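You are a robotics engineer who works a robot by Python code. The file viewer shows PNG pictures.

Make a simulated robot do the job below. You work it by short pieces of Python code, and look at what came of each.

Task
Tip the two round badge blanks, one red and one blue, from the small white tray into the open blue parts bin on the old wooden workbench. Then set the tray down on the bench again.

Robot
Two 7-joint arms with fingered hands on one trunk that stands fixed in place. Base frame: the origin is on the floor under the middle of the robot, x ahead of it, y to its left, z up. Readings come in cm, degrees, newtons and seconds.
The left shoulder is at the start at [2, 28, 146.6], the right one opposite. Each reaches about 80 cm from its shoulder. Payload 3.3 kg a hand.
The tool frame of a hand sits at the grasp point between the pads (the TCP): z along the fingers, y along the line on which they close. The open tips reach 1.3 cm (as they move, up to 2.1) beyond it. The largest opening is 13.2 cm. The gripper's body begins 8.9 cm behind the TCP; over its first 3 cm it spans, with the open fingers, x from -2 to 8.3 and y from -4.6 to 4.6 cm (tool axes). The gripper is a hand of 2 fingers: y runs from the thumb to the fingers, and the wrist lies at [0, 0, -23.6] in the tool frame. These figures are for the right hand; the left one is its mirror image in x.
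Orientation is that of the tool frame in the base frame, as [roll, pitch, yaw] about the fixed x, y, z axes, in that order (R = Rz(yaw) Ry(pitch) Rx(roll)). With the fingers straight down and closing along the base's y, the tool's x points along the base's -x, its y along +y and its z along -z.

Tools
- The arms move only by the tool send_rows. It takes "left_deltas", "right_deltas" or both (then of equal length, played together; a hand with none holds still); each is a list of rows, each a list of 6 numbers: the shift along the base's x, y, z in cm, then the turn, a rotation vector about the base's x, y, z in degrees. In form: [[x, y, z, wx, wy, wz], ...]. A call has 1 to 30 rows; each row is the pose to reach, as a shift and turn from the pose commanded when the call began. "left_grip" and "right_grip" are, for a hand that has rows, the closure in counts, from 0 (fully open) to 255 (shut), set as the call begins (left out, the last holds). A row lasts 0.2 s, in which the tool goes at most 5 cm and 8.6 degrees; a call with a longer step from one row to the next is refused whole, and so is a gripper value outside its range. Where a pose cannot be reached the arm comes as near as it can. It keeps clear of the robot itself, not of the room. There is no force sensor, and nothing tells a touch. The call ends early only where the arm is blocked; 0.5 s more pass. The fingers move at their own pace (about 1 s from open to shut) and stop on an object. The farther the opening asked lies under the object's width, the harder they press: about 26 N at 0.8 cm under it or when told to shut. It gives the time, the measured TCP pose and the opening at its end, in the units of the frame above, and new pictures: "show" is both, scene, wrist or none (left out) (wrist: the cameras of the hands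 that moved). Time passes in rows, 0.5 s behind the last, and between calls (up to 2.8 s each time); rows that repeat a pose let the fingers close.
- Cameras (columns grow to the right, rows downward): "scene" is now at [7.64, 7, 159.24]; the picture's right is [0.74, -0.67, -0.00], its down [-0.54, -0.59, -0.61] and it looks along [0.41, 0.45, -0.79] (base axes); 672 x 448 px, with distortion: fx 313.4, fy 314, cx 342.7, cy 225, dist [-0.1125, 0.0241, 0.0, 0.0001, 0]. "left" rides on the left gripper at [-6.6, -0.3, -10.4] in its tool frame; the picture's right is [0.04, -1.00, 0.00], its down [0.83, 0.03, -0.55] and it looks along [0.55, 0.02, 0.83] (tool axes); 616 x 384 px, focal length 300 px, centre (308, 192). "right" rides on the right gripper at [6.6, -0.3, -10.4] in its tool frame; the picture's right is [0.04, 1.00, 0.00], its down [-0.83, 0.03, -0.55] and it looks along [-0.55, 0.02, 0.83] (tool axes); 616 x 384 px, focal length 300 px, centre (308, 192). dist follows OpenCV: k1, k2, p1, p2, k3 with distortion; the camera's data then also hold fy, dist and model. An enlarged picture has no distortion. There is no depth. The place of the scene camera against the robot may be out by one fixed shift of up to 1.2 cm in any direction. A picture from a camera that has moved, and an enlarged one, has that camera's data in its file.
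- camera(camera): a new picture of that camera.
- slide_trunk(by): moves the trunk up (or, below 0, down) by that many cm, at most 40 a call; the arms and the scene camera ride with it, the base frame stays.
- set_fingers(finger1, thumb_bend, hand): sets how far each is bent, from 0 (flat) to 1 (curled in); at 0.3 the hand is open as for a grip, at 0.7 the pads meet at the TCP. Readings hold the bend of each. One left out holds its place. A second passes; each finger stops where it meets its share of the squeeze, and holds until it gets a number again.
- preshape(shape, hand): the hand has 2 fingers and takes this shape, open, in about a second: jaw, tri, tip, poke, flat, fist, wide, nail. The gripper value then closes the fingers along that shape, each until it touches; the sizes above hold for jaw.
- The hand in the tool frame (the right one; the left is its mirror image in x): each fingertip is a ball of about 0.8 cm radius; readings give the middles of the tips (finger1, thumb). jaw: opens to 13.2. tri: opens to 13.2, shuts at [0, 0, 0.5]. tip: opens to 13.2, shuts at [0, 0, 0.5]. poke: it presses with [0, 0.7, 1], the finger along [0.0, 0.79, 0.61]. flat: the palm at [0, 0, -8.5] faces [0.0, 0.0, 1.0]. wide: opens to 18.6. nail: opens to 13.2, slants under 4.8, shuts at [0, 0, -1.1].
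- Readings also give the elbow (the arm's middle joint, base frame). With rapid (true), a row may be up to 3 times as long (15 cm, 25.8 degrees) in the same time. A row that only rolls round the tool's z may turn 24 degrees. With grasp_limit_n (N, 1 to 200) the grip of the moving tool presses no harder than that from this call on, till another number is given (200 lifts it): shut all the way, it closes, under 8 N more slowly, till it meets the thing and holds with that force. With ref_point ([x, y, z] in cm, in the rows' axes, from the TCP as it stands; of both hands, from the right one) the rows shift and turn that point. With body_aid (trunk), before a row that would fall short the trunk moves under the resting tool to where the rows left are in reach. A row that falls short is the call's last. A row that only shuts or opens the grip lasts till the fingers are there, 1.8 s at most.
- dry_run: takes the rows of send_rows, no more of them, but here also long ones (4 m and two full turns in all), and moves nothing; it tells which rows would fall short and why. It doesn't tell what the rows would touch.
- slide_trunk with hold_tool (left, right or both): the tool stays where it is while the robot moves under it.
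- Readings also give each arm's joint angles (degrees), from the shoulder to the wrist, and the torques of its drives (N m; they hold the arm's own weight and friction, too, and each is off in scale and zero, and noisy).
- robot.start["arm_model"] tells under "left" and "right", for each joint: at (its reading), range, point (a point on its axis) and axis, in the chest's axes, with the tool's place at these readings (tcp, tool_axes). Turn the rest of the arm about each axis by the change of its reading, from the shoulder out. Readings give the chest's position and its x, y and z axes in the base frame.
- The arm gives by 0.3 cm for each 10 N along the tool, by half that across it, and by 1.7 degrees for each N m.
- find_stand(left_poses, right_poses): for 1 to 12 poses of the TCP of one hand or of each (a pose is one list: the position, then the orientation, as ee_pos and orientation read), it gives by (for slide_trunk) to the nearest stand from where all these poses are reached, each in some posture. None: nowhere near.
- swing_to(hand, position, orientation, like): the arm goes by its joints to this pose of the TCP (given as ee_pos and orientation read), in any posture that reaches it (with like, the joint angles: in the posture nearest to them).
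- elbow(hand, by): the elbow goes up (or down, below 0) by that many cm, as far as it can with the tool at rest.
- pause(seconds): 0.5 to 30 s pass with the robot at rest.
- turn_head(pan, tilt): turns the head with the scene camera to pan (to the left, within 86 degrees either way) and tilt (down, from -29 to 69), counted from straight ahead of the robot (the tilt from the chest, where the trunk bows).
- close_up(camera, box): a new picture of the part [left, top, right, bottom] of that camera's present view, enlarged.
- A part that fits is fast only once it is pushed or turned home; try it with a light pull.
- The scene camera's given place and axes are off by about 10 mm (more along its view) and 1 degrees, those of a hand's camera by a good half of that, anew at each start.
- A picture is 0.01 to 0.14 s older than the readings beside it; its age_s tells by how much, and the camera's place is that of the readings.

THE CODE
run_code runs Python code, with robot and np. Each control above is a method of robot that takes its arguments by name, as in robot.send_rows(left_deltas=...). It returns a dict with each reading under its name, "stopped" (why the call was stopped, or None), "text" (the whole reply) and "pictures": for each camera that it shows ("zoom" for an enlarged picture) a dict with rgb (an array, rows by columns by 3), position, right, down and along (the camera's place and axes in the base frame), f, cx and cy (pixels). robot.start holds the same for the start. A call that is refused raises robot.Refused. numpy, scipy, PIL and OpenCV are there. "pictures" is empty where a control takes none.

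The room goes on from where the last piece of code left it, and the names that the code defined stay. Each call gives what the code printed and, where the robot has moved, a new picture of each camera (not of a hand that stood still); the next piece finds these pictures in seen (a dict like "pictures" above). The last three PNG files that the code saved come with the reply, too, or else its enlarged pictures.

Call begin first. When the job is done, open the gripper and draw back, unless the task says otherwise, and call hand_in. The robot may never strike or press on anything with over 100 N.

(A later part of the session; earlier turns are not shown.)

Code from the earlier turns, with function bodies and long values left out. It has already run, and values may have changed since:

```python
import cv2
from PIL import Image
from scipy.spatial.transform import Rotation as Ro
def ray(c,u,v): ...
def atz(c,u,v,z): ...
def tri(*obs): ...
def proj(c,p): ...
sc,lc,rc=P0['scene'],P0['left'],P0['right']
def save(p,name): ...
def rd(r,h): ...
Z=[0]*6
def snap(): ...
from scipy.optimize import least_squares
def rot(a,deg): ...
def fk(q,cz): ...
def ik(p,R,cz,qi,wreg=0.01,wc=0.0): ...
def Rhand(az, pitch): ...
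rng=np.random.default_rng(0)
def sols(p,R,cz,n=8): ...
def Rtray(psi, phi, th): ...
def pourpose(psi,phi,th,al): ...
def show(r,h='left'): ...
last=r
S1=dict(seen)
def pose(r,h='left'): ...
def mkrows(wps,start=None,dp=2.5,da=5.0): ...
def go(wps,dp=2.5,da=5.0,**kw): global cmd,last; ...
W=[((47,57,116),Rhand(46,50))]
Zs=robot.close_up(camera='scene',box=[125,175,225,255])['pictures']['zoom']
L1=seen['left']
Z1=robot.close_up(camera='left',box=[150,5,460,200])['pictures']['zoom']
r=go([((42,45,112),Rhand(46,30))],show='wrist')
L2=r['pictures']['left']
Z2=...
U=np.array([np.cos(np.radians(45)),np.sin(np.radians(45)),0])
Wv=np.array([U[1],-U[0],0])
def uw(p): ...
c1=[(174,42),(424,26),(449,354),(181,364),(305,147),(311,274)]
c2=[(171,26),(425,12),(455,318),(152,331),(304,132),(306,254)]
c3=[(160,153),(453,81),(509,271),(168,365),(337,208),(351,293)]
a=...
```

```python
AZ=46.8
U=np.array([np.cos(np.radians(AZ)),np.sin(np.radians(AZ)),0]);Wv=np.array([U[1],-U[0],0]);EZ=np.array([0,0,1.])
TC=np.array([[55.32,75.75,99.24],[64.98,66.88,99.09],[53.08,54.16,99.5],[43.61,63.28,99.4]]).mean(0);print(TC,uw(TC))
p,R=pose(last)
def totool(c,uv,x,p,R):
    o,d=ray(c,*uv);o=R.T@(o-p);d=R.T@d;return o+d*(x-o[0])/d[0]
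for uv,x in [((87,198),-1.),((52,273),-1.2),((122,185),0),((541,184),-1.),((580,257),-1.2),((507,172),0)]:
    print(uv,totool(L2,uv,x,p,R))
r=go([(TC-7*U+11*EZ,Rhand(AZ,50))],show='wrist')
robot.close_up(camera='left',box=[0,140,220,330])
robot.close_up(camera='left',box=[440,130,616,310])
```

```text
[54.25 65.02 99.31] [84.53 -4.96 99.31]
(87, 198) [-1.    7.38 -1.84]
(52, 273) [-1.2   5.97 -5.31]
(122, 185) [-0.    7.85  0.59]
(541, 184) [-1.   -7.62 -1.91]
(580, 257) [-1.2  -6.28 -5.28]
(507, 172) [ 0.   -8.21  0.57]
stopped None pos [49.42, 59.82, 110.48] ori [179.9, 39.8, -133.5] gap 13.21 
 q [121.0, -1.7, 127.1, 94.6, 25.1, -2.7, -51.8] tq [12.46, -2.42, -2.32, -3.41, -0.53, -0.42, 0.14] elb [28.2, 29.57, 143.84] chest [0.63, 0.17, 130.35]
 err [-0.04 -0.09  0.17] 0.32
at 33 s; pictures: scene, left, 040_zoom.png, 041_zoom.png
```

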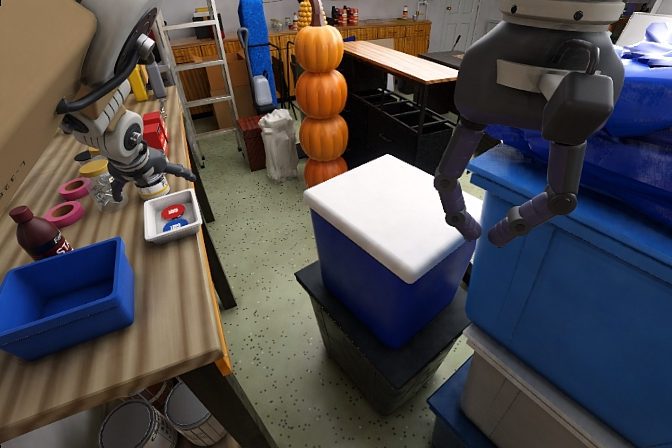

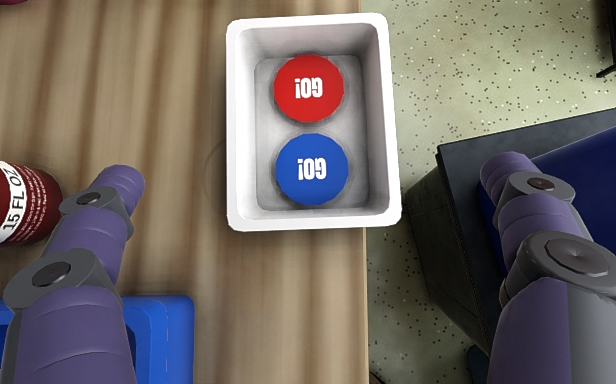

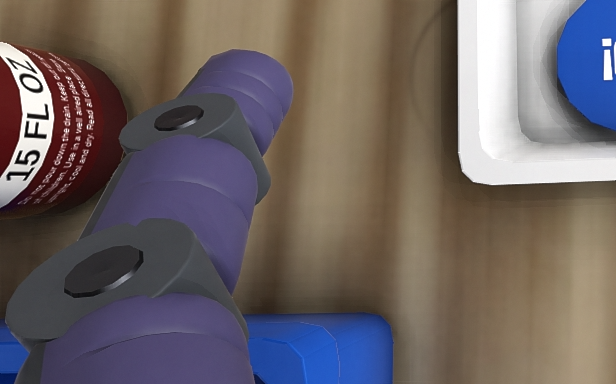

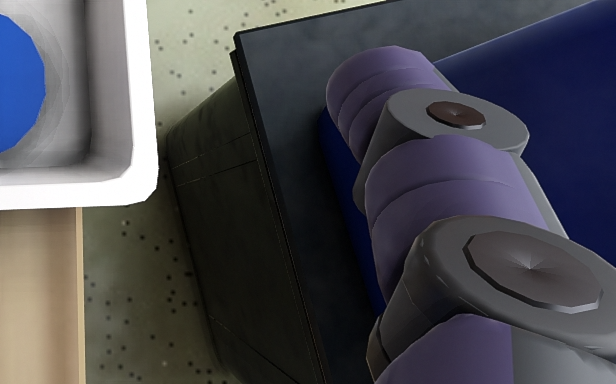

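```python
L3=seen['left']
Z3=robot.close_up(camera='left',box=[130,5,500,236])['pictures']['zoom']
AL=50
G=TC-0.9*EZ
def H(psi,th,phi=0,al=None): return Rtray(psi,phi,th)@Rhand(0,AL if al is None else al)
BC=np.array([26.0,63.5,103.5])
for name,psis in [('A-45',(46.8,20,-20,-45,-45,-45)),('A-60',(46.8,10,-35,-60,-60,-60)),('A-30',(46.8,20,-10,-30,-30,-30)),('B135',(46.8,70,110,135,135,135))]:
    ths=(0,25,45,70,95,120)
    W=[(G,H(AZ,0)),(G+14*EZ-3*U,H(AZ,0))]
    for ps,th in zip(psis,ths):
        W.append((BC+11.5*EZ,H(ps,th)))
    rows=mkrows(W,dp=10,da=14)
    d=robot.dry_run(left_deltas=rows);print(name,len(rows),d['text'])
```

```text
A-45 21 every row is in reach
left fingertips at the last pose, as now bent (base frame): [[30.7, 69.2, 114.9], [20.2, 58.7, 115.0]]
A-60 22 every row is in reach
left fingertips at the last pose, as now bent (base frame): [[32.0, 67.8, 114.9], [19.1, 60.3, 115.0]]
A-30 20 every row is in reach
left fingertips at the last pose, as now bent (base frame): [[29.1, 70.3, 114.9], [21.7, 57.4, 115.0]]
B135 21 left hand would fall short: row 18, 19, 20, 21 (row 18: joint 1, 5 at its end (1 is at the shoulder); short by 0.0 cm and 4.0 degrees; another posture of the arm reaches the last pose; with body_aid the robot looks for a place from which the rows are in reach)
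left fingertips at the last pose, as now bent (base frame): [[21.0, 58.1, 114.9], [31.5, 68.6, 115.0]]
at 33 s; pictures: scene, 043_zoom.png
```

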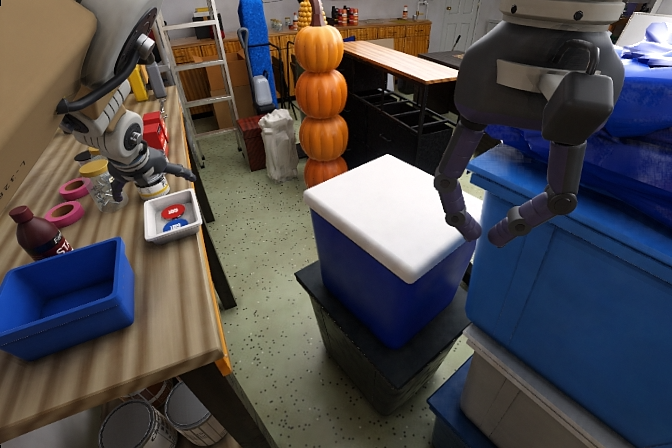

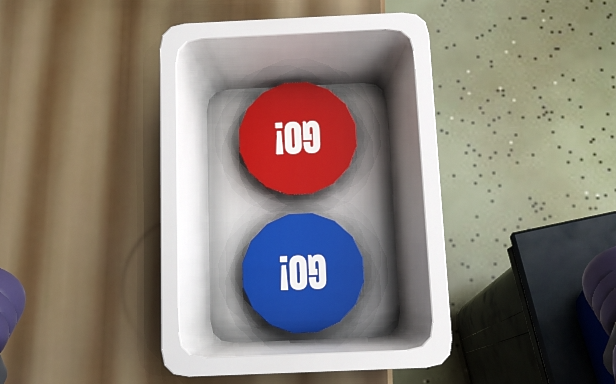

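```python
c4=[(160,24),(425,12),(455,366),(162,378),(298,138),(303,273)]
PP=[]
for a,b,c in zip(c1,c2,c4):
    p,e=tri((Z1,*a),(Z2,*b),(Z3,*c));PP.append(p);print(p,uw(p),e)
PP=np.array(PP);TC=PP[:4].mean(0);print(TC)
r=robot.preshape(shape='wide',hand='left');show(r)
AL=45
G=TC-0.9*EZ
r=go([(G+4.5*EZ-2*U,Rhand(AZ,AL))],left_grip=30,dp=1.5,da=2);rd(r,'left')
robot.close_up(camera='scene',box=[90,150,240,250])
```

```text
[55.37 75.92 99.12] [ 93.25 -11.61  99.12] [0.07 0.06 0.11]
[65.   66.88 99.08] [93.25  1.6  99.08] [0.02 0.04 0.03]
[52.99 54.1  99.83] [75.71  1.59 99.83] [0.12 0.04 0.08]
[ 43.56  62.96 100.1 ] [ 75.72 -11.34 100.1 ] [0.18 0.07 0.14]
[56.6  67.53 97.07] [87.97 -4.97 97.07] [0.02 0.01 0.01]
[51.62 62.22 97.25] [80.69 -4.96 97.25] [0.07 0.02 0.05]
[54.23 64.97 99.53]
stopped None pos [49.47, 59.89, 110.26] ori [179.9, 39.9, -133.6] gap 18.54 
 q [121.0, -1.6, 127.1, 94.5, 25.0, -2.8, -51.8] tq [12.37, -2.45, -2.42, -3.28, -0.44, -0.55, 0.06] elb [28.1, 29.51, 144.0] chest [0.66, 0.21, 130.35]
stopped None pos [52.74, 63.67, 103.18] ori [-180.0, 44.8, -133.2] gap 16.46 
 q [103.2, 2.9, 125.3, 79.7, 21.6, -10.6, -40.1] tq [14.0, -2.09, -2.73, -2.27, -0.74, -0.58, 0.04] elb [30.46, 31.58, 135.58] chest [0.61, 0.19, 130.31]
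 err [-0.12  0.16  0.05] 0.2
{'finger_gap': 16.46, 'bend': [0.15, 0.05], 'fingertips': [[-0.02, 8.99, -0.38], [-0.03, -9.02, -0.59]], 'shape': 'wide'}
at 36 s; pictures: scene, left, 051_zoom.png
```

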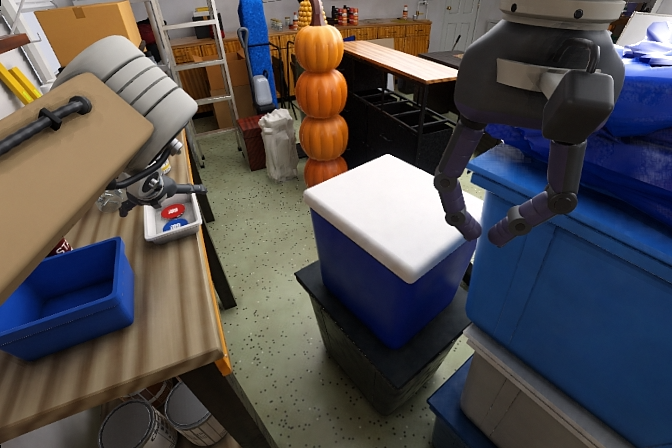

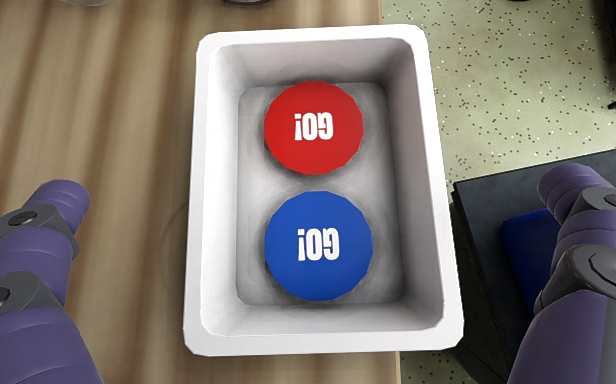

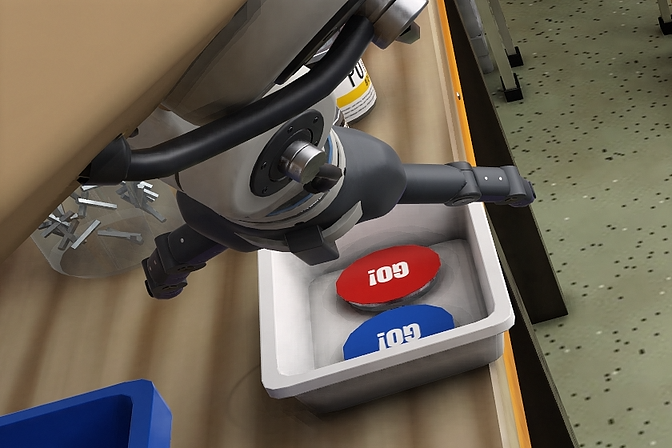

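```python
L4=seen['left']
c5=[(197,33),(426,23),(466,350),(181,356),(313,128),(318,245)]
PP=[]
for a,b,c,d in zip(c1,c2,c4,c5):
    p,e=tri((Z1,*a),(Z2,*b),(Z3,*c),(L4,*d));PP.append(p);print(p,uw(p),e)
PP=np.array(PP);TC=PP[:4].mean(0);print(TC,uw(TC))
p,R=pose(last)
im=cv2.resize(L4['rgb'],None,fx=2,fy=2,interpolation=cv2.INTER_CUBIC)
for t in last['left_fingertips']:
    c=p+R@np.array(t)
    for v in rng.normal(size=(600,3)):
        a=proj(L4,c+0.8*v/np.linalg.norm(v))*2+0.5;cv2.circle(im,(int(a[0]),int(a[1])),0,(0,255,0),-1)
Image.fromarray(im).save('a.png')
```

```text
[55.21 75.66 99.53] [ 92.95 -11.55  99.53] [0.09 0.16 0.07 0.19]
[64.68 66.63 99.61] [92.85  1.54 99.61] [0.04 0.15 0.07 0.18]
[ 52.91  54.09 100.06] [ 75.64   1.54 100.06] [0.14 0.08 0.07 0.07]
[ 43.55  62.92 100.28] [ 75.68 -11.32 100.28] [0.19 0.13 0.09 0.1 ]
[56.52 67.47 97.18] [87.88 -4.99 97.18] [0.05 0.02 0.03 0.09]
[51.54 62.14 97.5 ] [80.58 -4.96 97.5 ] [0.11 0.06 0.01 0.07]
[54.09 64.83 99.87] [84.28 -4.95 99.87]
at 36 s; pictures: a.png
```

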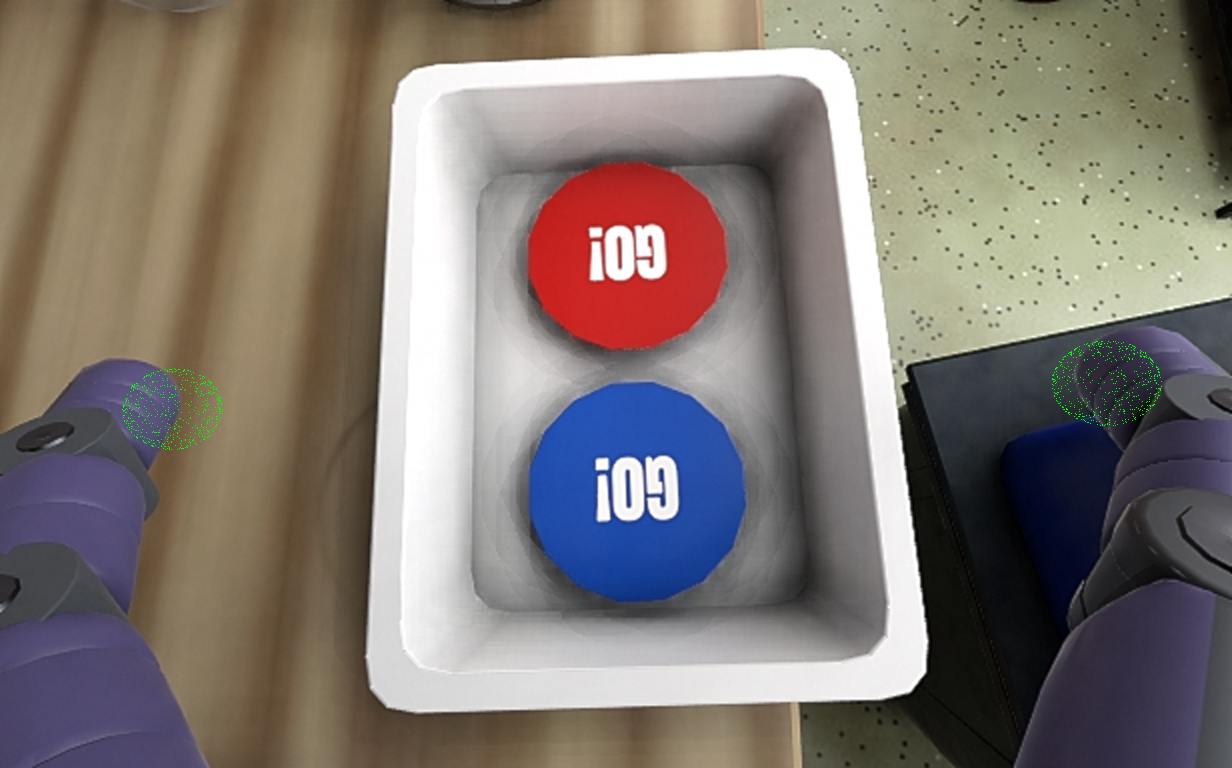

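```python
p4,R4=pose(last)
def fix(c,x):
    B=np.c_[c['right'],c['down'],c['along']];d=dict(c)
    d['position']=c['position']+B@x[:3];B2=B@Ro.from_rotvec(np.radians(x[3:6])).as_matrix()
    d['right'],d['down'],d['along']=B2.T;return d
tips4=[p4+R4@np.array(t) for t in last['left_fingertips']]
def corners(y):
    a=rot([0,0,1],y[3]);return [y[:3]+a@np.array([i*y[4]/2,j*y[5]/2,0]) for i,j in((1,1),(1,-1),(-1,-1),(-1,1))]
def res(v):
    x=v[:6];y=v[6:12];b=v[12:].reshape(2,3);o=[]
    for c,pts in((Z1,c1),(Z2,c2),(Z3,c4),(L4,c5)):
        cc=fix(c,x)
        for P,uv in zip(corners(y)+list(b),pts): o+=list((proj(cc,P)-uv)/2)
    cc=fix(L4,x)
    o+=list((proj(cc,tips4[0])-(64,201))/3)+list((proj(cc,tips4[1])-(567.5,186))/3)
    o+=list(x[:3]/0.6)+list(x[3:6]/0.6)+[(b[0,2]-b[1,2])/0.1]
    return np.array(o)
o=least_squares(res,np.r_[np.zeros(6),TC,46.8,17.2,13,PP[4],PP[5]])
XC=o.x[:6];print(XC,o.x[6:12],o.x[12:],np.abs(o.fun).max(),o.cost)
print(np.sqrt(np.diag(np.linalg.inv(o.jac.T@o.jac)))[:12])
TC=o.x[6:9].copy();TY=o.x[6:12].copy();print(uw(TC))
for a,b in [((104,45),(171,30)),((257,150),(271,109)),((163,261),(202,195)),((31,191),(109,138)),((386,108),(365,80))]:
    p,e=tri((fix(S1['left'],XC),*a),(fix(lc,XC),*b));print(p,uw(p),e)
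```

```text
[ 0.24  0.26  0.92  0.55 -0.17 -0.28] [54.08 64.64 99.4  47.15 16.74 12.75] [56.46 67.24 97.01 51.68 62.07 97.01] 2.227954196226108 12.404520234492088
[0.1  0.08 0.09 0.19 0.23 0.28 0.09 0.09 0.13 0.3  0.09 0.08]
[84.14 -4.83 99.4 ]
[ 39.04  62.68 102.96] [ 72.41 -14.45 102.96] [0.09 0.09]
[26.49 50.43 99.91] [ 54.9  -15.22  99.91] [0.03 0.03]
[ 13.61  63.56 105.81] [ 55.65 -33.58 105.81] [0.18 0.18]
[ 24.34  76.45 104.64] [ 72.39 -34.59 104.64] [0.12 0.12]
[29.94 34.27 96.55] [45.48 -1.63 96.55] [0.18 0.18]
at 36 s; pictures: none, as the robot has not moved
```

```python
AZ=47.0
U=np.array([np.cos(np.radians(AZ)),np.sin(np.radians(AZ)),0]);Wv=np.array([U[1],-U[0],0])
G=TC+0.6*U;G[2]=98.65
r=go([(G,Rhand(AZ,AL))],dp=0.8,da=2,left_grip=45,show='wrist');rd(r,'left')
L5=r['pictures']['left'];cc=fix(L5,XC)
im=cv2.resize(L5['rgb'],None,fx=2,fy=2,interpolation=cv2.INTER_CUBIC)
cs=[(proj(cc,P)*2+.5).astype(np.int32) for P in corners(TY)]
cv2.polylines(im,[np.array(cs)],True,(255,0,0),1)
p,R=pose(r)
for t in r['left_fingertips']:
    c=p+R@np.array(t);print(c,uw(c))
    for v in rng.normal(size=(300,3)):
        a=proj(cc,c+0.8*v/np.linalg.norm(v))*2+0.5;cv2.circle(im,(int(a[0]),int(a[1])),0,(0,255,0),-1)
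Image.fromarray(im).save('a.png')
z=robot.close_up(camera='scene',box=[100,165,230,252]);save(z['pictures']['zoom'],'b.png')
```

```text
stopped None pos [54.3, 65.35, 98.85] ori [179.9, 44.8, -133.2] gap 15.19 
 q [93.4, 7.0, 125.0, 66.8, 19.9, -8.8, -33.2] tq [14.21, -1.21, -2.67, -2.02, -0.77, -0.51, 0.0] elb [30.78, 33.52, 130.61] chest [0.68, 0.32, 130.72]
 err [-0.19  0.27  0.2 ] 0.25
{'finger_gap': 15.19, 'bend': [0.21, 0.14], 'fingertips': [[-0.02, 8.43, -0.11], [0.03, -8.47, -0.21]], 'shape': 'wide'}
[48.1  71.07 98.95] [ 84.78 -13.29  98.95]
[60.37 59.44 98.97] [84.64  3.61 98.97]
at 38 s; pictures: scene, left, a.png, b.png
```

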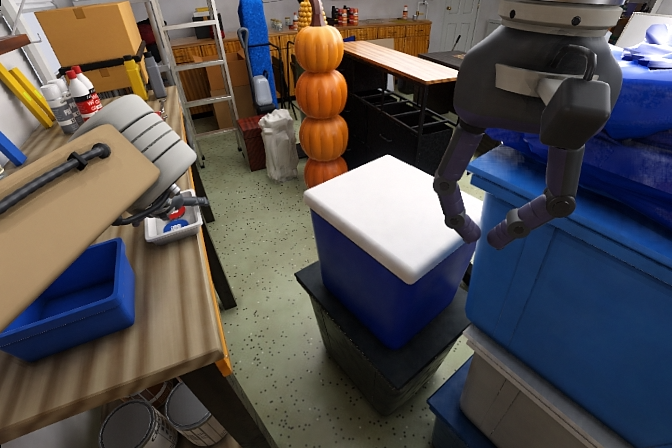

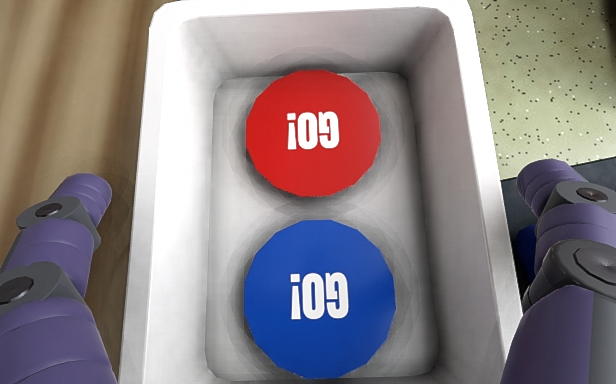

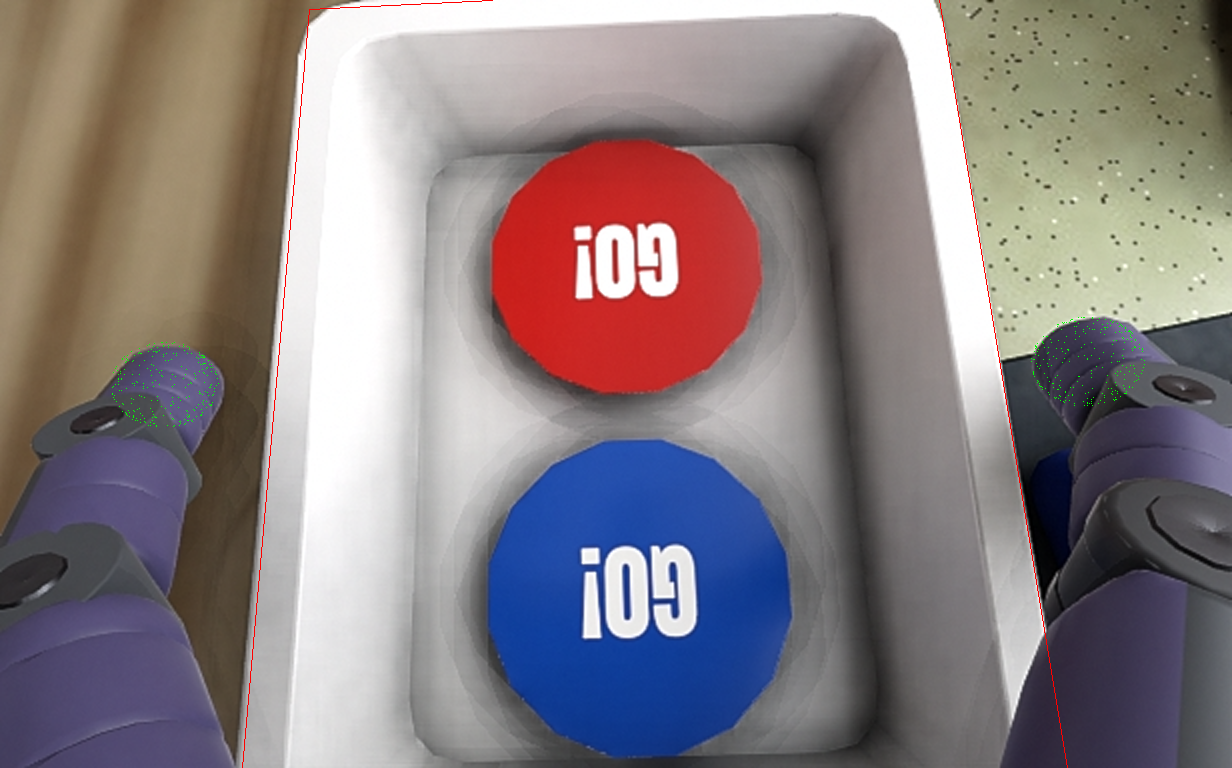

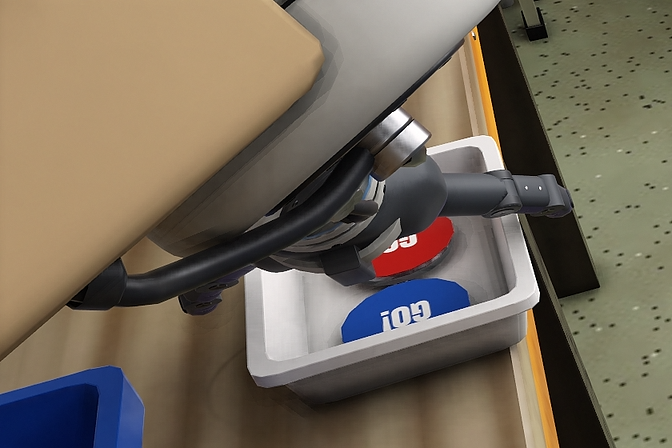

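```python
r=robot.send_rows(left_deltas=[Z]*3,left_grip=64,grasp_limit_n=18);rd(r,'left')
r=robot.send_rows(left_deltas=[Z]*5,left_grip=98,grasp_limit_n=18,show='wrist');rd(r,'left');show(r);last=r
L6=r['pictures']['left']
z=robot.close_up(camera='scene',box=[100,165,230,252])
```

```text
{'finger_gap': 13.86, 'bend': [0.28, 0.22], 'fingertips': [[0.06, 7.73, 0.38], [0.01, -7.8, 0.29]], 'shape': 'wide'}
{'finger_gap': 11.69, 'bend': [0.36, 0.35], 'fingertips': [[0.0, 6.37, 0.62], [0.02, -6.59, 0.49]], 'shape': 'wide'}
stopped None pos [54.23, 65.38, 98.78] ori [-179.7, 44.9, -133.1] gap 11.69 
 q [93.3, 7.1, 125.0, 66.5, 20.0, -8.8, -33.1] tq [13.53, -0.03, -2.56, -2.42, -0.81, -0.33, 0.01] elb [31.01, 33.91, 130.62] chest [0.67, 0.3, 130.72]
at 41 s; pictures: scene, left, 058_zoom.png
```

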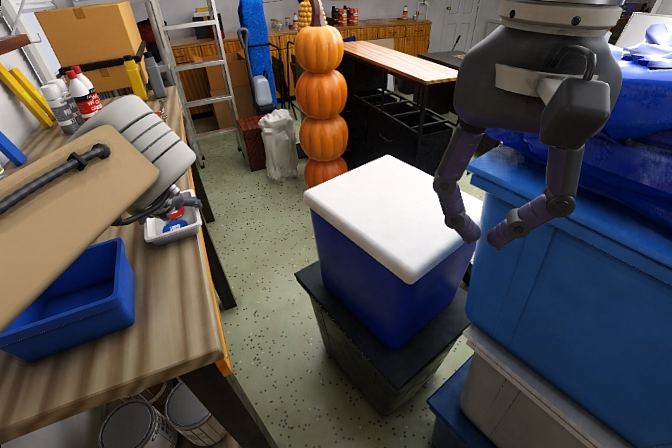

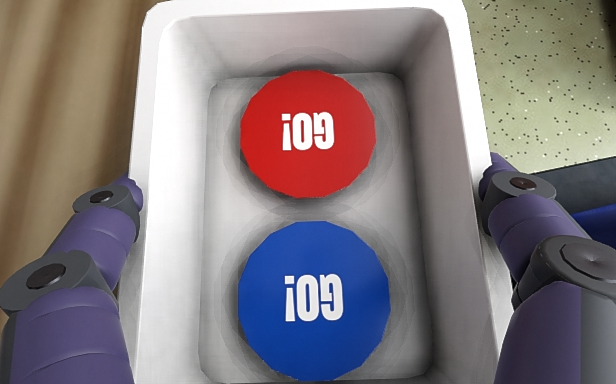

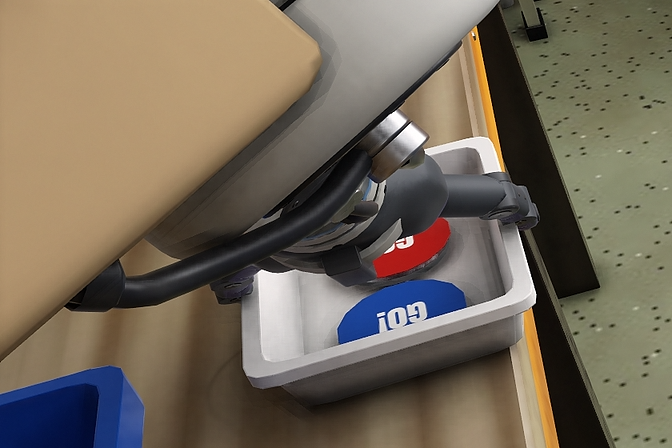

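```python
r=robot.send_rows(left_deltas=[Z]*4,left_grip=114,grasp_limit_n=22,show='wrist');rd(r,'left');show(r);last=r
L6=r['pictures']['left'];save(L6,'a.png');Pg=pose(r)
r=go([(G+2*EZ,Rhand(AZ,AL))],dp=0.5);rd(r,'left')
z=robot.close_up(camera='scene',box=[100,165,230,252])
save(z['pictures']['zoom'],'b.png')
```

```text
{'finger_gap': 11.38, 'bend': [0.36, 0.36], 'fingertips': [[0.0, 6.37, 0.62], [-0.02, -6.15, 0.49]], 'shape': 'wide'}
stopped None pos [54.22, 65.4, 98.73] ori [-180.0, 44.8, -133.1] gap 11.38 
 q [93.3, 7.1, 125.0, 66.5, 19.9, -8.7, -33.1] tq [14.12, -0.42, -3.07, -2.7, -1.07, -0.47, 0.02] elb [31.01, 33.91, 130.62] chest [0.7, 0.32, 130.72]
stopped None pos [54.26, 65.35, 100.72] ori [-180.0, 44.9, -133.2] gap 11.27 
 q [96.0, 6.0, 123.3, 68.9, 21.9, -8.4, -34.0] tq [15.05, -0.61, -3.4, -2.74, -0.98, -0.52, 0.04] elb [30.91, 33.17, 132.09] chest [0.69, 0.31, 130.72]
 err [-0.23  0.27  0.07] 0.22
{'finger_gap': 11.27, 'bend': [0.37, 0.37], 'fingertips': [[-0.07, 6.35, 0.61], [-0.02, -6.15, 0.49]], 'shape': 'wide'}
at 43 s; pictures: scene, left, a.png, b.png
```

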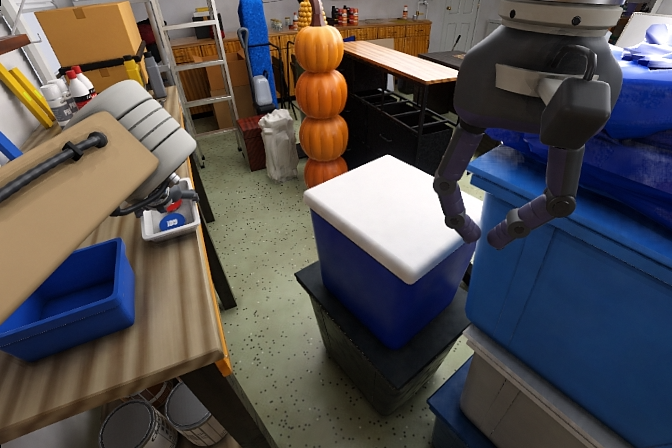

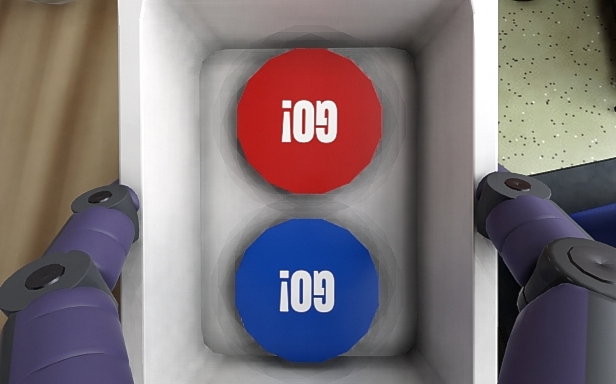

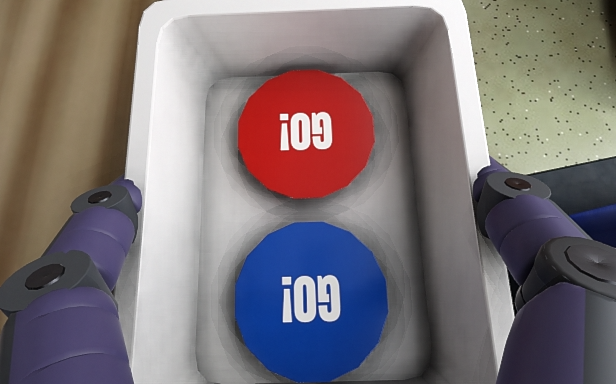

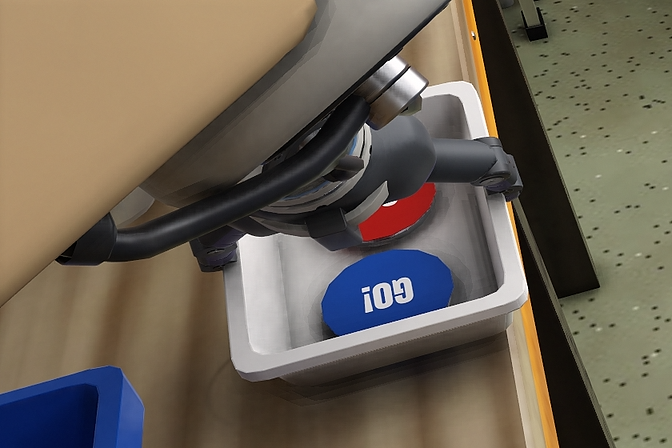

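```python
L7=seen['left']
def fitplane(c,left,right,extra=None):
    # tray rim pose from points on its left and right outer edges
    cc=fix(c,XC);ns=[]
    for a,b in (left,right):
        n=np.cross(ray(cc,*a)[1],ray(cc,*b)[1]);ns.append(n/np.linalg.norm(n))
    d=np.cross(*ns);d/=np.linalg.norm(d)
    if d@U<0:d=-d
    return d,np.degrees(np.arcsin(d[2]))
print(fitplane(L5,((150,30),(121,380)),((473,15),(522,310))))
print(fitplane(L6,((139,30),(115,300)),((469,15),(513,300))))
print(fitplane(L7,((118,5),(120,290)),((498,5),(498,370))))
r=go([(G+3.5*EZ,Rhand(AZ,AL))],dp=0.4);rd(r,'left')
z=robot.close_up(camera='scene',box=[100,165,230,252])
```

```text
(array([0.68, 0.74, 0.01]), np.float64(0.30241264764310205))
(array([0.68, 0.73, 0.01]), np.float64(0.6810092939394153))
(array([0.69, 0.69, 0.21]), np.float64(12.166500315822454))
stopped None pos [54.44, 65.22, 102.05] ori [-179.9, 44.9, -133.2] gap 11.26 
 q [97.7, 5.5, 122.2, 70.2, 23.3, -8.0, -34.7] tq [15.04, -1.58, -3.85, -2.35, -0.9, -0.63, -0.02] elb [30.83, 33.11, 132.81] chest [0.7, 0.32, 130.72]
 err [-0.05  0.14 -0.1 ] 0.3
{'finger_gap': 11.26, 'bend': [0.37, 0.37], 'fingertips': [[-0.07, 6.35, 0.61], [-0.02, -6.15, 0.49]], 'shape': 'wide'}
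at 44 s; pictures: scene, left, 065_zoom.png
```

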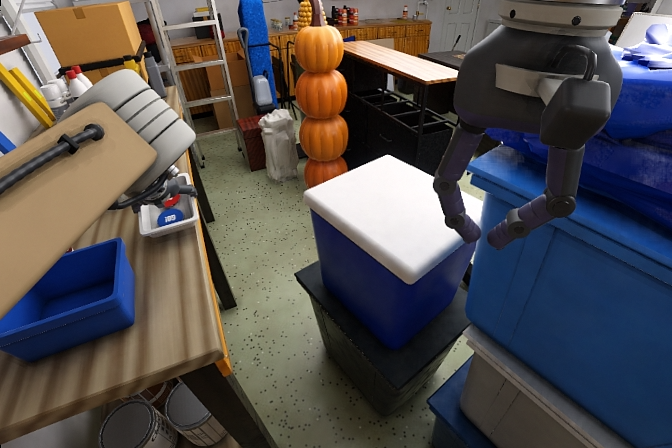

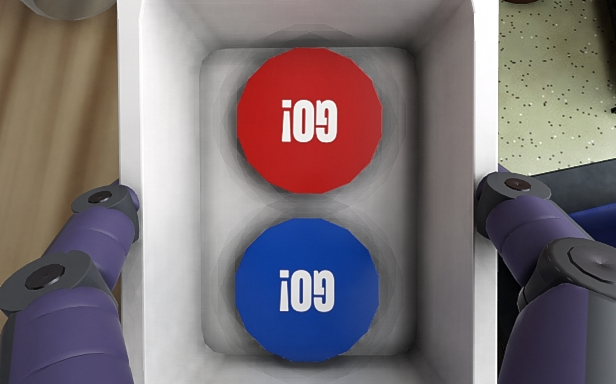

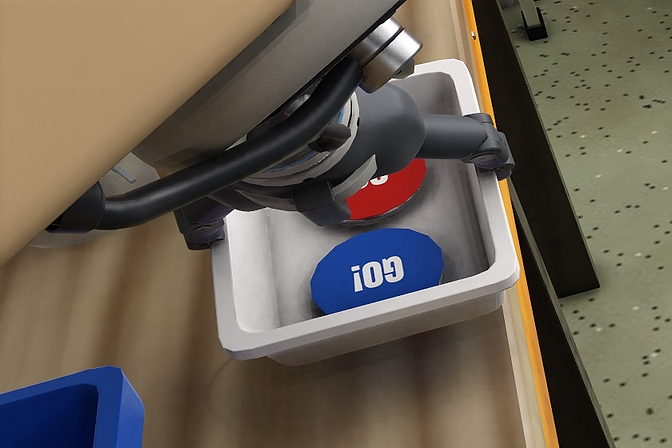

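```python
L8=seen['left']
r=go([(G+5*EZ-2*U,Rhand(AZ,57))],dp=0.6,da=2,show='wrist');rd(r,'left');save(r['pictures']['left'],'a.png')
r=go([(G+6*EZ-4*U,Rhand(AZ,69))],dp=0.6,da=2,show='wrist');rd(r,'left')
z=robot.close_up(camera='scene',box=[70,130,230,237]);save(z['pictures']['zoom'],'b.png')
```

```text
stopped None pos [53.1, 63.9, 103.67] ori [180.0, 32.8, -133.3] gap 11.25 
 q [103.4, 10.2, 120.5, 63.4, 36.7, 7.2, -37.4] tq [14.94, -1.64, -2.63, -3.37, -0.63, -0.45, 0.07] elb [29.83, 35.66, 136.11] chest [0.69, 0.34, 130.72]
 err [-0.03  0.28  0.02] 0.36
{'finger_gap': 11.25, 'bend': [0.37, 0.37], 'fingertips': [[-0.07, 6.35, 0.61], [-0.02, -6.15, 0.49]], 'shape': 'wide'}
stopped None pos [51.52, 62.3, 104.62] ori [-179.6, 20.7, -133.0] gap 11.25 
 q [106.4, 18.9, 124.5, 49.2, 47.0, 26.3, -34.9] tq [14.51, -2.99, -1.27, -4.02, -0.37, -0.33, 0.04] elb [28.32, 39.71, 136.47] chest [0.69, 0.35, 130.72]
 err [-0.24  0.14 -0.03] 0.5
{'finger_gap': 11.25, 'bend': [0.37, 0.37], 'fingertips': [[-0.07, 6.35, 0.61], [-0.02, -6.15, 0.49]], 'shape': 'wide'}
at 48 s; pictures: scene, left, a.png, b.png
```

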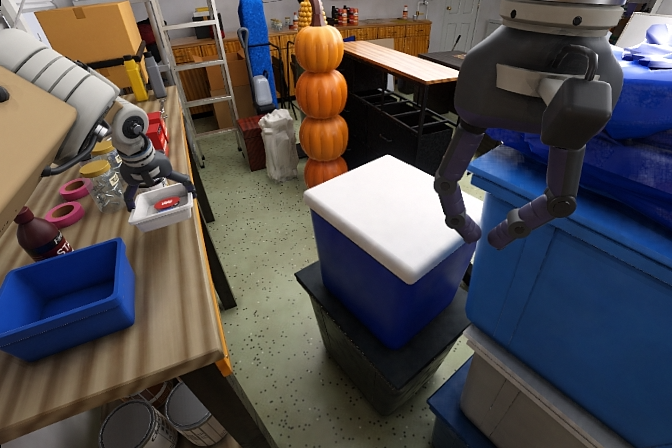

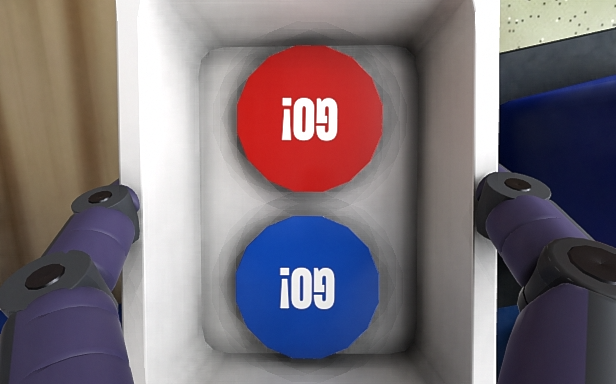

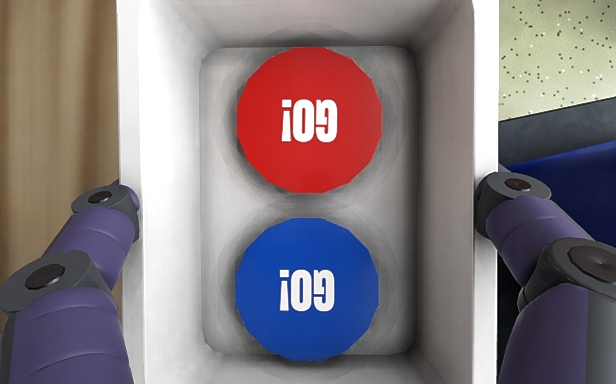

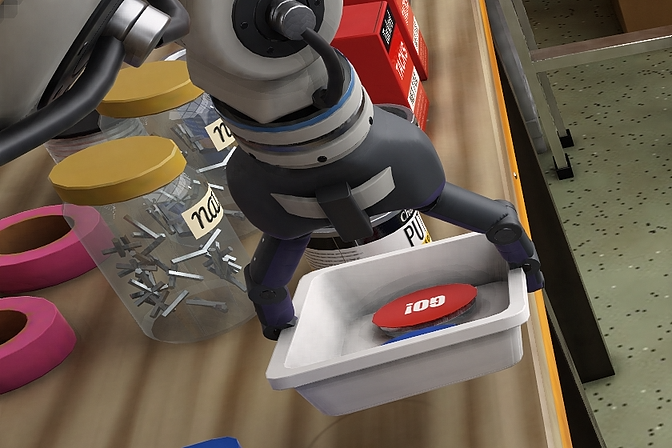

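```python
AL=57
r=go([(G+12*EZ-7*U+1*Wv,Rhand(AZ,AL))],dp=1.2,da=2,show='wrist');rd(r,'left')
F=lambda c:fix(c,XC)
p,e=tri((F(L1),200,235),(F(L3),194,295),(F(S1['left']),104,45),(F(lc),171,30));print(p,uw(p),e)
zb=p[2]
for a,b in [((104,45),(171,30)),((257,150),(271,109)),((163,261),(202,195)),((31,191),(109,138))]:
    print(atz(F(S1['left']),*a,zb),atz(F(lc),*b,zb))
for uv in [(212,165),(293,164),(288,218),(194,217)]: print(atz(sc,*uv,zb))
Image.fromarray(np.hstack([cv2.resize(S1['left']['rgb'][20:290,10:290],None,fx=3,fy=3,interpolation=cv2.INTER_CUBIC),cv2.resize(lc['rgb'][0:270,50:330],None,fx=3,fy=3,interpolation=cv2.INTER_CUBIC)])).save('a.png')
```

```text
stopped None pos [50.21, 59.26, 110.58] ori [179.9, 32.5, -133.3] gap 11.25 
 q [113.5, -2.1, 113.1, 82.7, 44.0, 5.5, -40.9] tq [13.78, -1.96, -3.67, -3.41, -0.6, -0.45, 0.05] elb [29.39, 29.37, 141.35] chest [0.68, 0.28, 130.72]
 err [-0.24 -0.02 -0.07] 0.56
{'finger_gap': 11.25, 'bend': [0.37, 0.37], 'fingertips': [[-0.07, 6.35, 0.61], [-0.02, -6.15, 0.49]], 'shape': 'wide'}
[ 39.61  61.59 103.83] [ 72.06 -13.04 103.83] [0.08 1.43 0.6  0.88]
[ 39.21  62.14 103.83] [ 39.01  62.31 103.83]
[ 28.28  49.6  103.83] [ 27.72  49.91 103.83]
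[ 11.74  65.12 103.83] [ 12.22  64.31 103.83]
[ 23.96  77.41 103.83] [ 23.91  76.98 103.83]
[ 23.77  76.88 103.83]
[ 39.98  62.08 103.83]
[ 28.23  48.18 103.83]
[ 12.03  63.42 103.83]
at 50 s; pictures: scene, left, a.png
```

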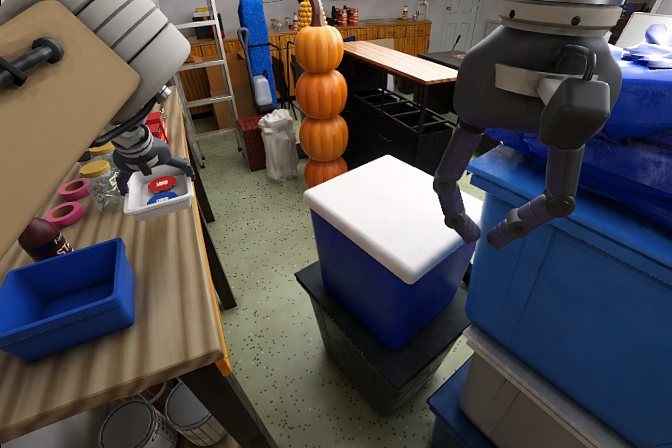

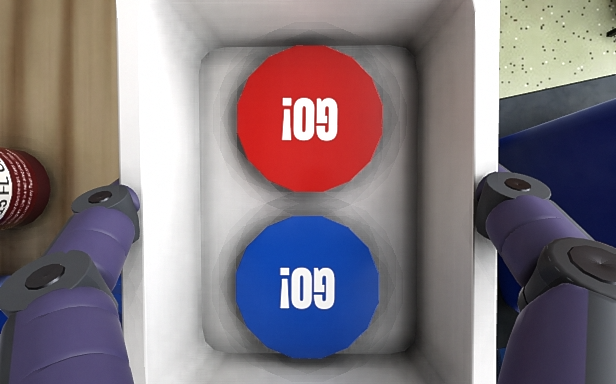

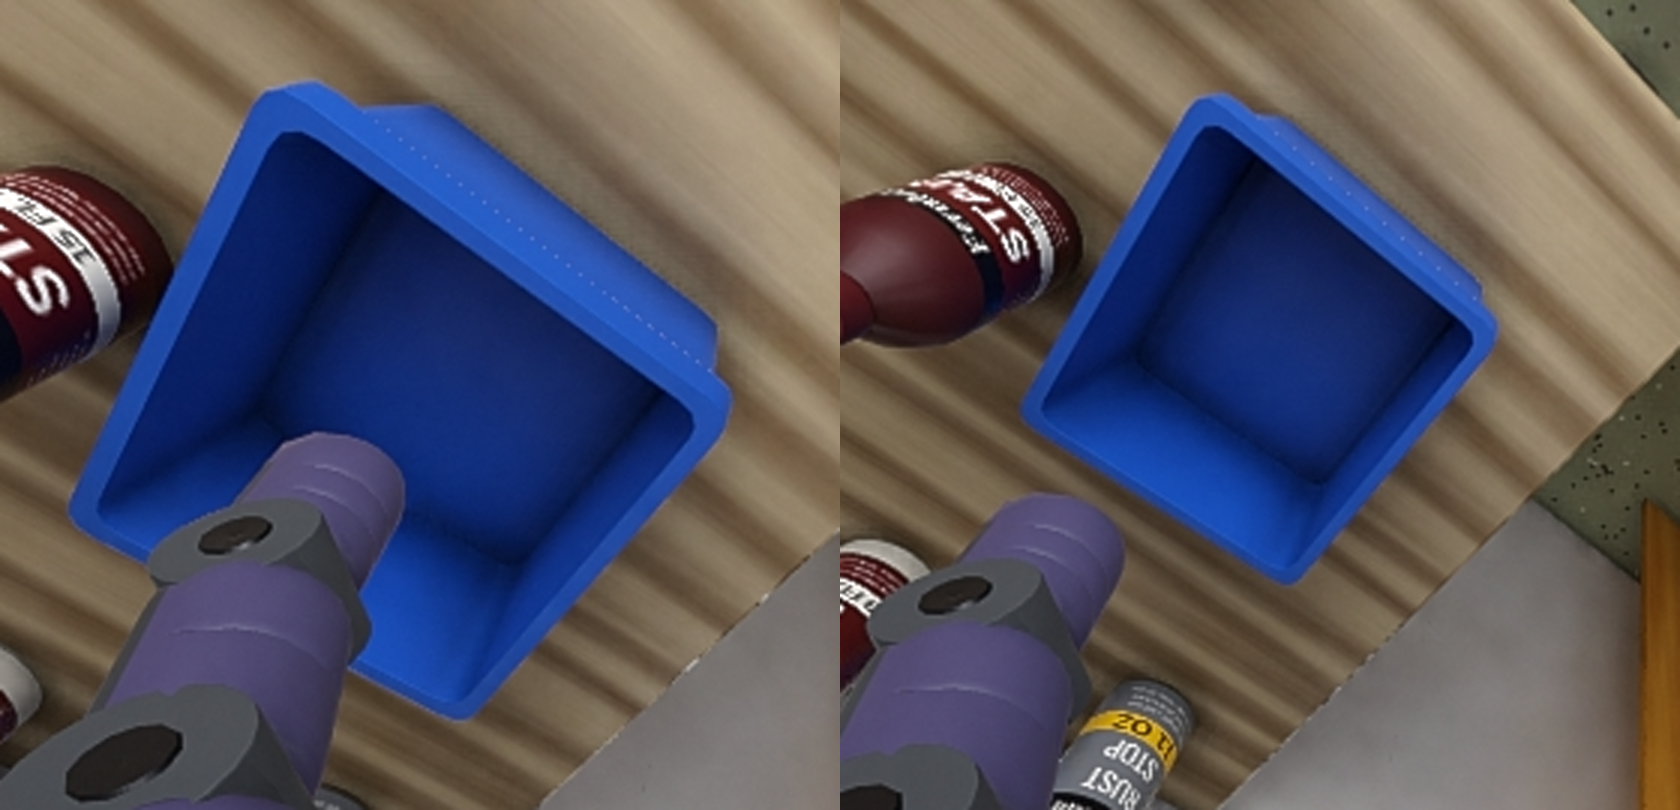

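```python
BC=np.array([25.8,63.4,0]);PS=-44.
D=np.array([np.cos(np.radians(PS)),np.sin(np.radians(PS)),0])
def at(d,z,u=0): return BC+d*D+z*EZ+u*U
CARRY=[(np.array([41,58,116.]),H(25,3)),(at(4,117,-1.5),H(-10,12)),(at(-3,116),H(-36,22)),(at(-5,114),H(PS,35))]
POUR=[(at(-5,113),H(PS,50)),(at(-5,113),H(PS,65)),(at(-4.7,113.5),H(PS,80)),(at(-4.2,113.5),H(PS,95)),(at(-3,113.5),H(PS,110)),(at(-2,113.5),H(PS,122))]
rows=mkrows(CARRY+POUR,dp=6,da=12);print(len(rows))
print(robot.dry_run(left_deltas=rows)['text'])
q=np.array(last['left_joint angles'])
for p,R in CARRY+POUR:
    q,e=ik(p,R,130.7,q,wreg=0.002,wc=0.1);print(q.round(0),round(e,2),fk(q,130.7)[2][3].round(0),fk(q,130.7)[2][5].round(0))
```

```text
22
every row is in reach
left fingertips at the last pose, as now bent (base frame): [[28.2, 69.9, 113.5], [19.6, 60.8, 113.5]]
[128.   3. 106. 102.  60.   4. -84.] 0.0 [ 25.  32. 148.] [ 30.  53. 136.]
[ 143.   21.   95.  100.   70.   28. -134.] 0.0 [ 18.  41. 151.] [ 19.  61. 139.]
[ 144.   36.   98.   75.   70.   47. -150.] 0.0 [ 15.  47. 149.] [ 20.  68. 139.]
[ 132.   29.   96.   80.   66.   41. -160.] 0.0 [ 20.  45. 147.] [ 23.  66. 138.]
[ 119.   17.   94.   87.   60.   36. -159.] 0.0 [ 26.  39. 144.] [ 27.  62. 136.]
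[ 107.    7.   92.   90.   56.   35. -155.] 0.0 [ 29.  34. 139.] [ 31.  58. 133.]
[  96.   -1.   88.   89.   53.   38. -148.] 0.0 [ 31.  31. 134.] [ 35.  55. 130.]
[  85.   -5.   85.   86.   51.   43. -141.] 0.0 [ 31.  28. 129.] [ 38.  52. 125.]
[  76.   -8.   83.   78.   50.   53. -132.] 0.0 [ 30.  27. 124.] [ 40.  49. 119.]
[  70.   -7.   83.   70.   49.   64. -125.] 0.0 [ 30.  27. 121.] [ 41.  48. 114.]
at 50 s; pictures: scene
```

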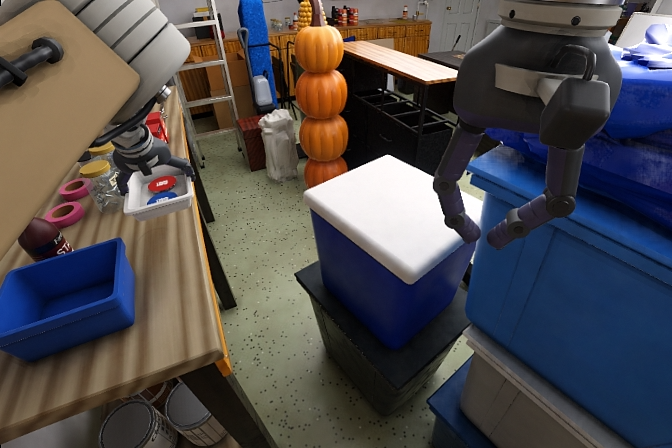

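```python
robot.turn_head(pan=55,tilt=35)
r=go(CARRY[:2],dp=1.5,da=3);rd(r,'left')
```

```text
stopped None pos [27.4, 59.58, 117.06] ori [179.9, 20.7, 169.7] gap 11.25 
 q [144.2, 20.5, 93.7, 101.9, 70.4, 28.9, -135.0] tq [6.67, -8.03, -1.27, -3.76, 0.71, -0.29, 0.06] elb [17.82, 40.95, 151.74] chest [0.47, 0.33, 130.6]
 err [-0.25  0.06  0.06] 0.41
{'finger_gap': 11.25, 'bend': [0.37, 0.37], 'fingertips': [[-0.07, 6.35, 0.61], [-0.02, -6.15, 0.49]], 'shape': 'wide'}
at 56 s; pictures: scene, left
```

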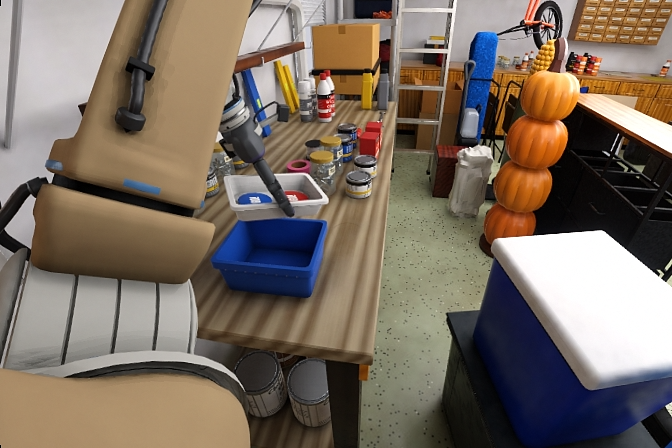

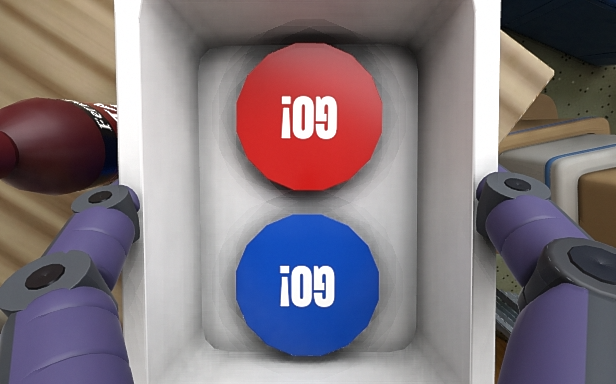

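```python
r=go(CARRY[2:],dp=1.0,da=2.5);rd(r,'left')
z=robot.close_up(camera='scene',box=[160,150,385,300])
```

```text
stopped None pos [22.16, 67.0, 114.0] ori [-179.7, -2.2, 136.0] gap 11.25 
 q [131.9, 28.2, 93.2, 80.2, 68.5, 40.4, -159.9] tq [7.1, -8.62, -2.38, -3.42, 0.08, -0.13, -0.01] elb [20.56, 44.41, 146.6] chest [0.52, 0.37, 130.64]
 err [-0.04  0.13  0.  ] 0.36
{'finger_gap': 11.25, 'bend': [0.37, 0.37], 'fingertips': [[-0.07, 6.35, 0.61], [-0.02, -6.15, 0.49]], 'shape': 'wide'}
at 61 s; pictures: scene, left, 079_zoom.png
```

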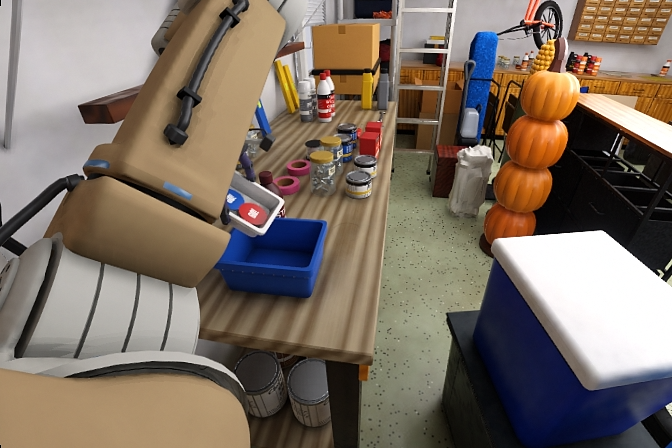

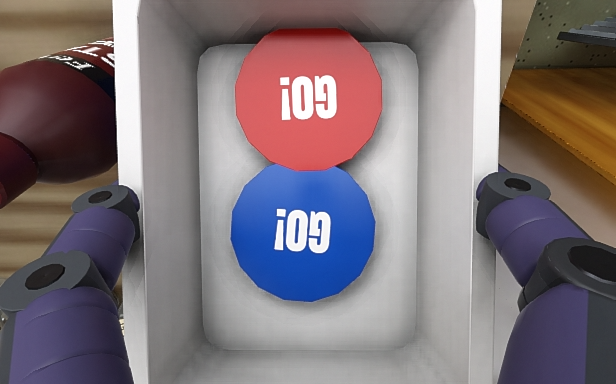

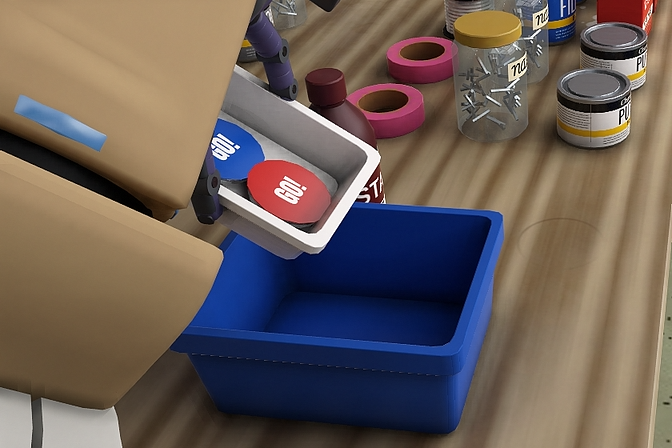

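```python
Zc=z['pictures']['zoom']
p,R=pose(last);Rt=R@Rhand(0,AL).T
for sy in (1,-1):
    P=p+Rt@np.array([7.9,sy*6.37,1.35]);print('tray lip corner',P,proj(Zc,P))
for P in ([39.2,62.2,104.3],[28,49.7,104.3],[12,64.7,104.3],[24,77.2,104.3]): print('bin',proj(Zc,P))
r=go([(at(-5.5,113),H(PS,50)),(at(-5.5,112.7),H(PS,65))],dp=1.0,da=2);rd(r,'left')
z=robot.close_up(camera='scene',box=[160,150,385,300])
```

```text
tray lip corner [ 31.78  66.55 110.52] [380.42 151.76]
tray lip corner [ 22.93  57.38 110.58] [321.34 247.46]
bin [493.45 212.27]
bin [451.17 351.93]
bin [147.1  321.18]
bin [250.97 188.73]
stopped None pos [21.6, 67.42, 112.86] ori [-179.9, -32.2, 136.0] gap 11.13 
 q [107.6, 7.3, 90.3, 91.7, 56.1, 33.4, -156.8] tq [10.55, -2.87, -4.62, -1.76, -0.77, 0.17, 0.08] elb [29.4, 34.7, 139.09] chest [0.55, 0.29, 130.46]
 err [-0.24  0.2   0.16] 0.22
{'finger_gap': 11.13, 'bend': [0.37, 0.37], 'fingertips': [[0.04, 6.28, 0.51], [-0.02, -6.15, 0.49]], 'shape': 'wide'}
at 64 s; pictures: scene, left, 082_zoom.png
```

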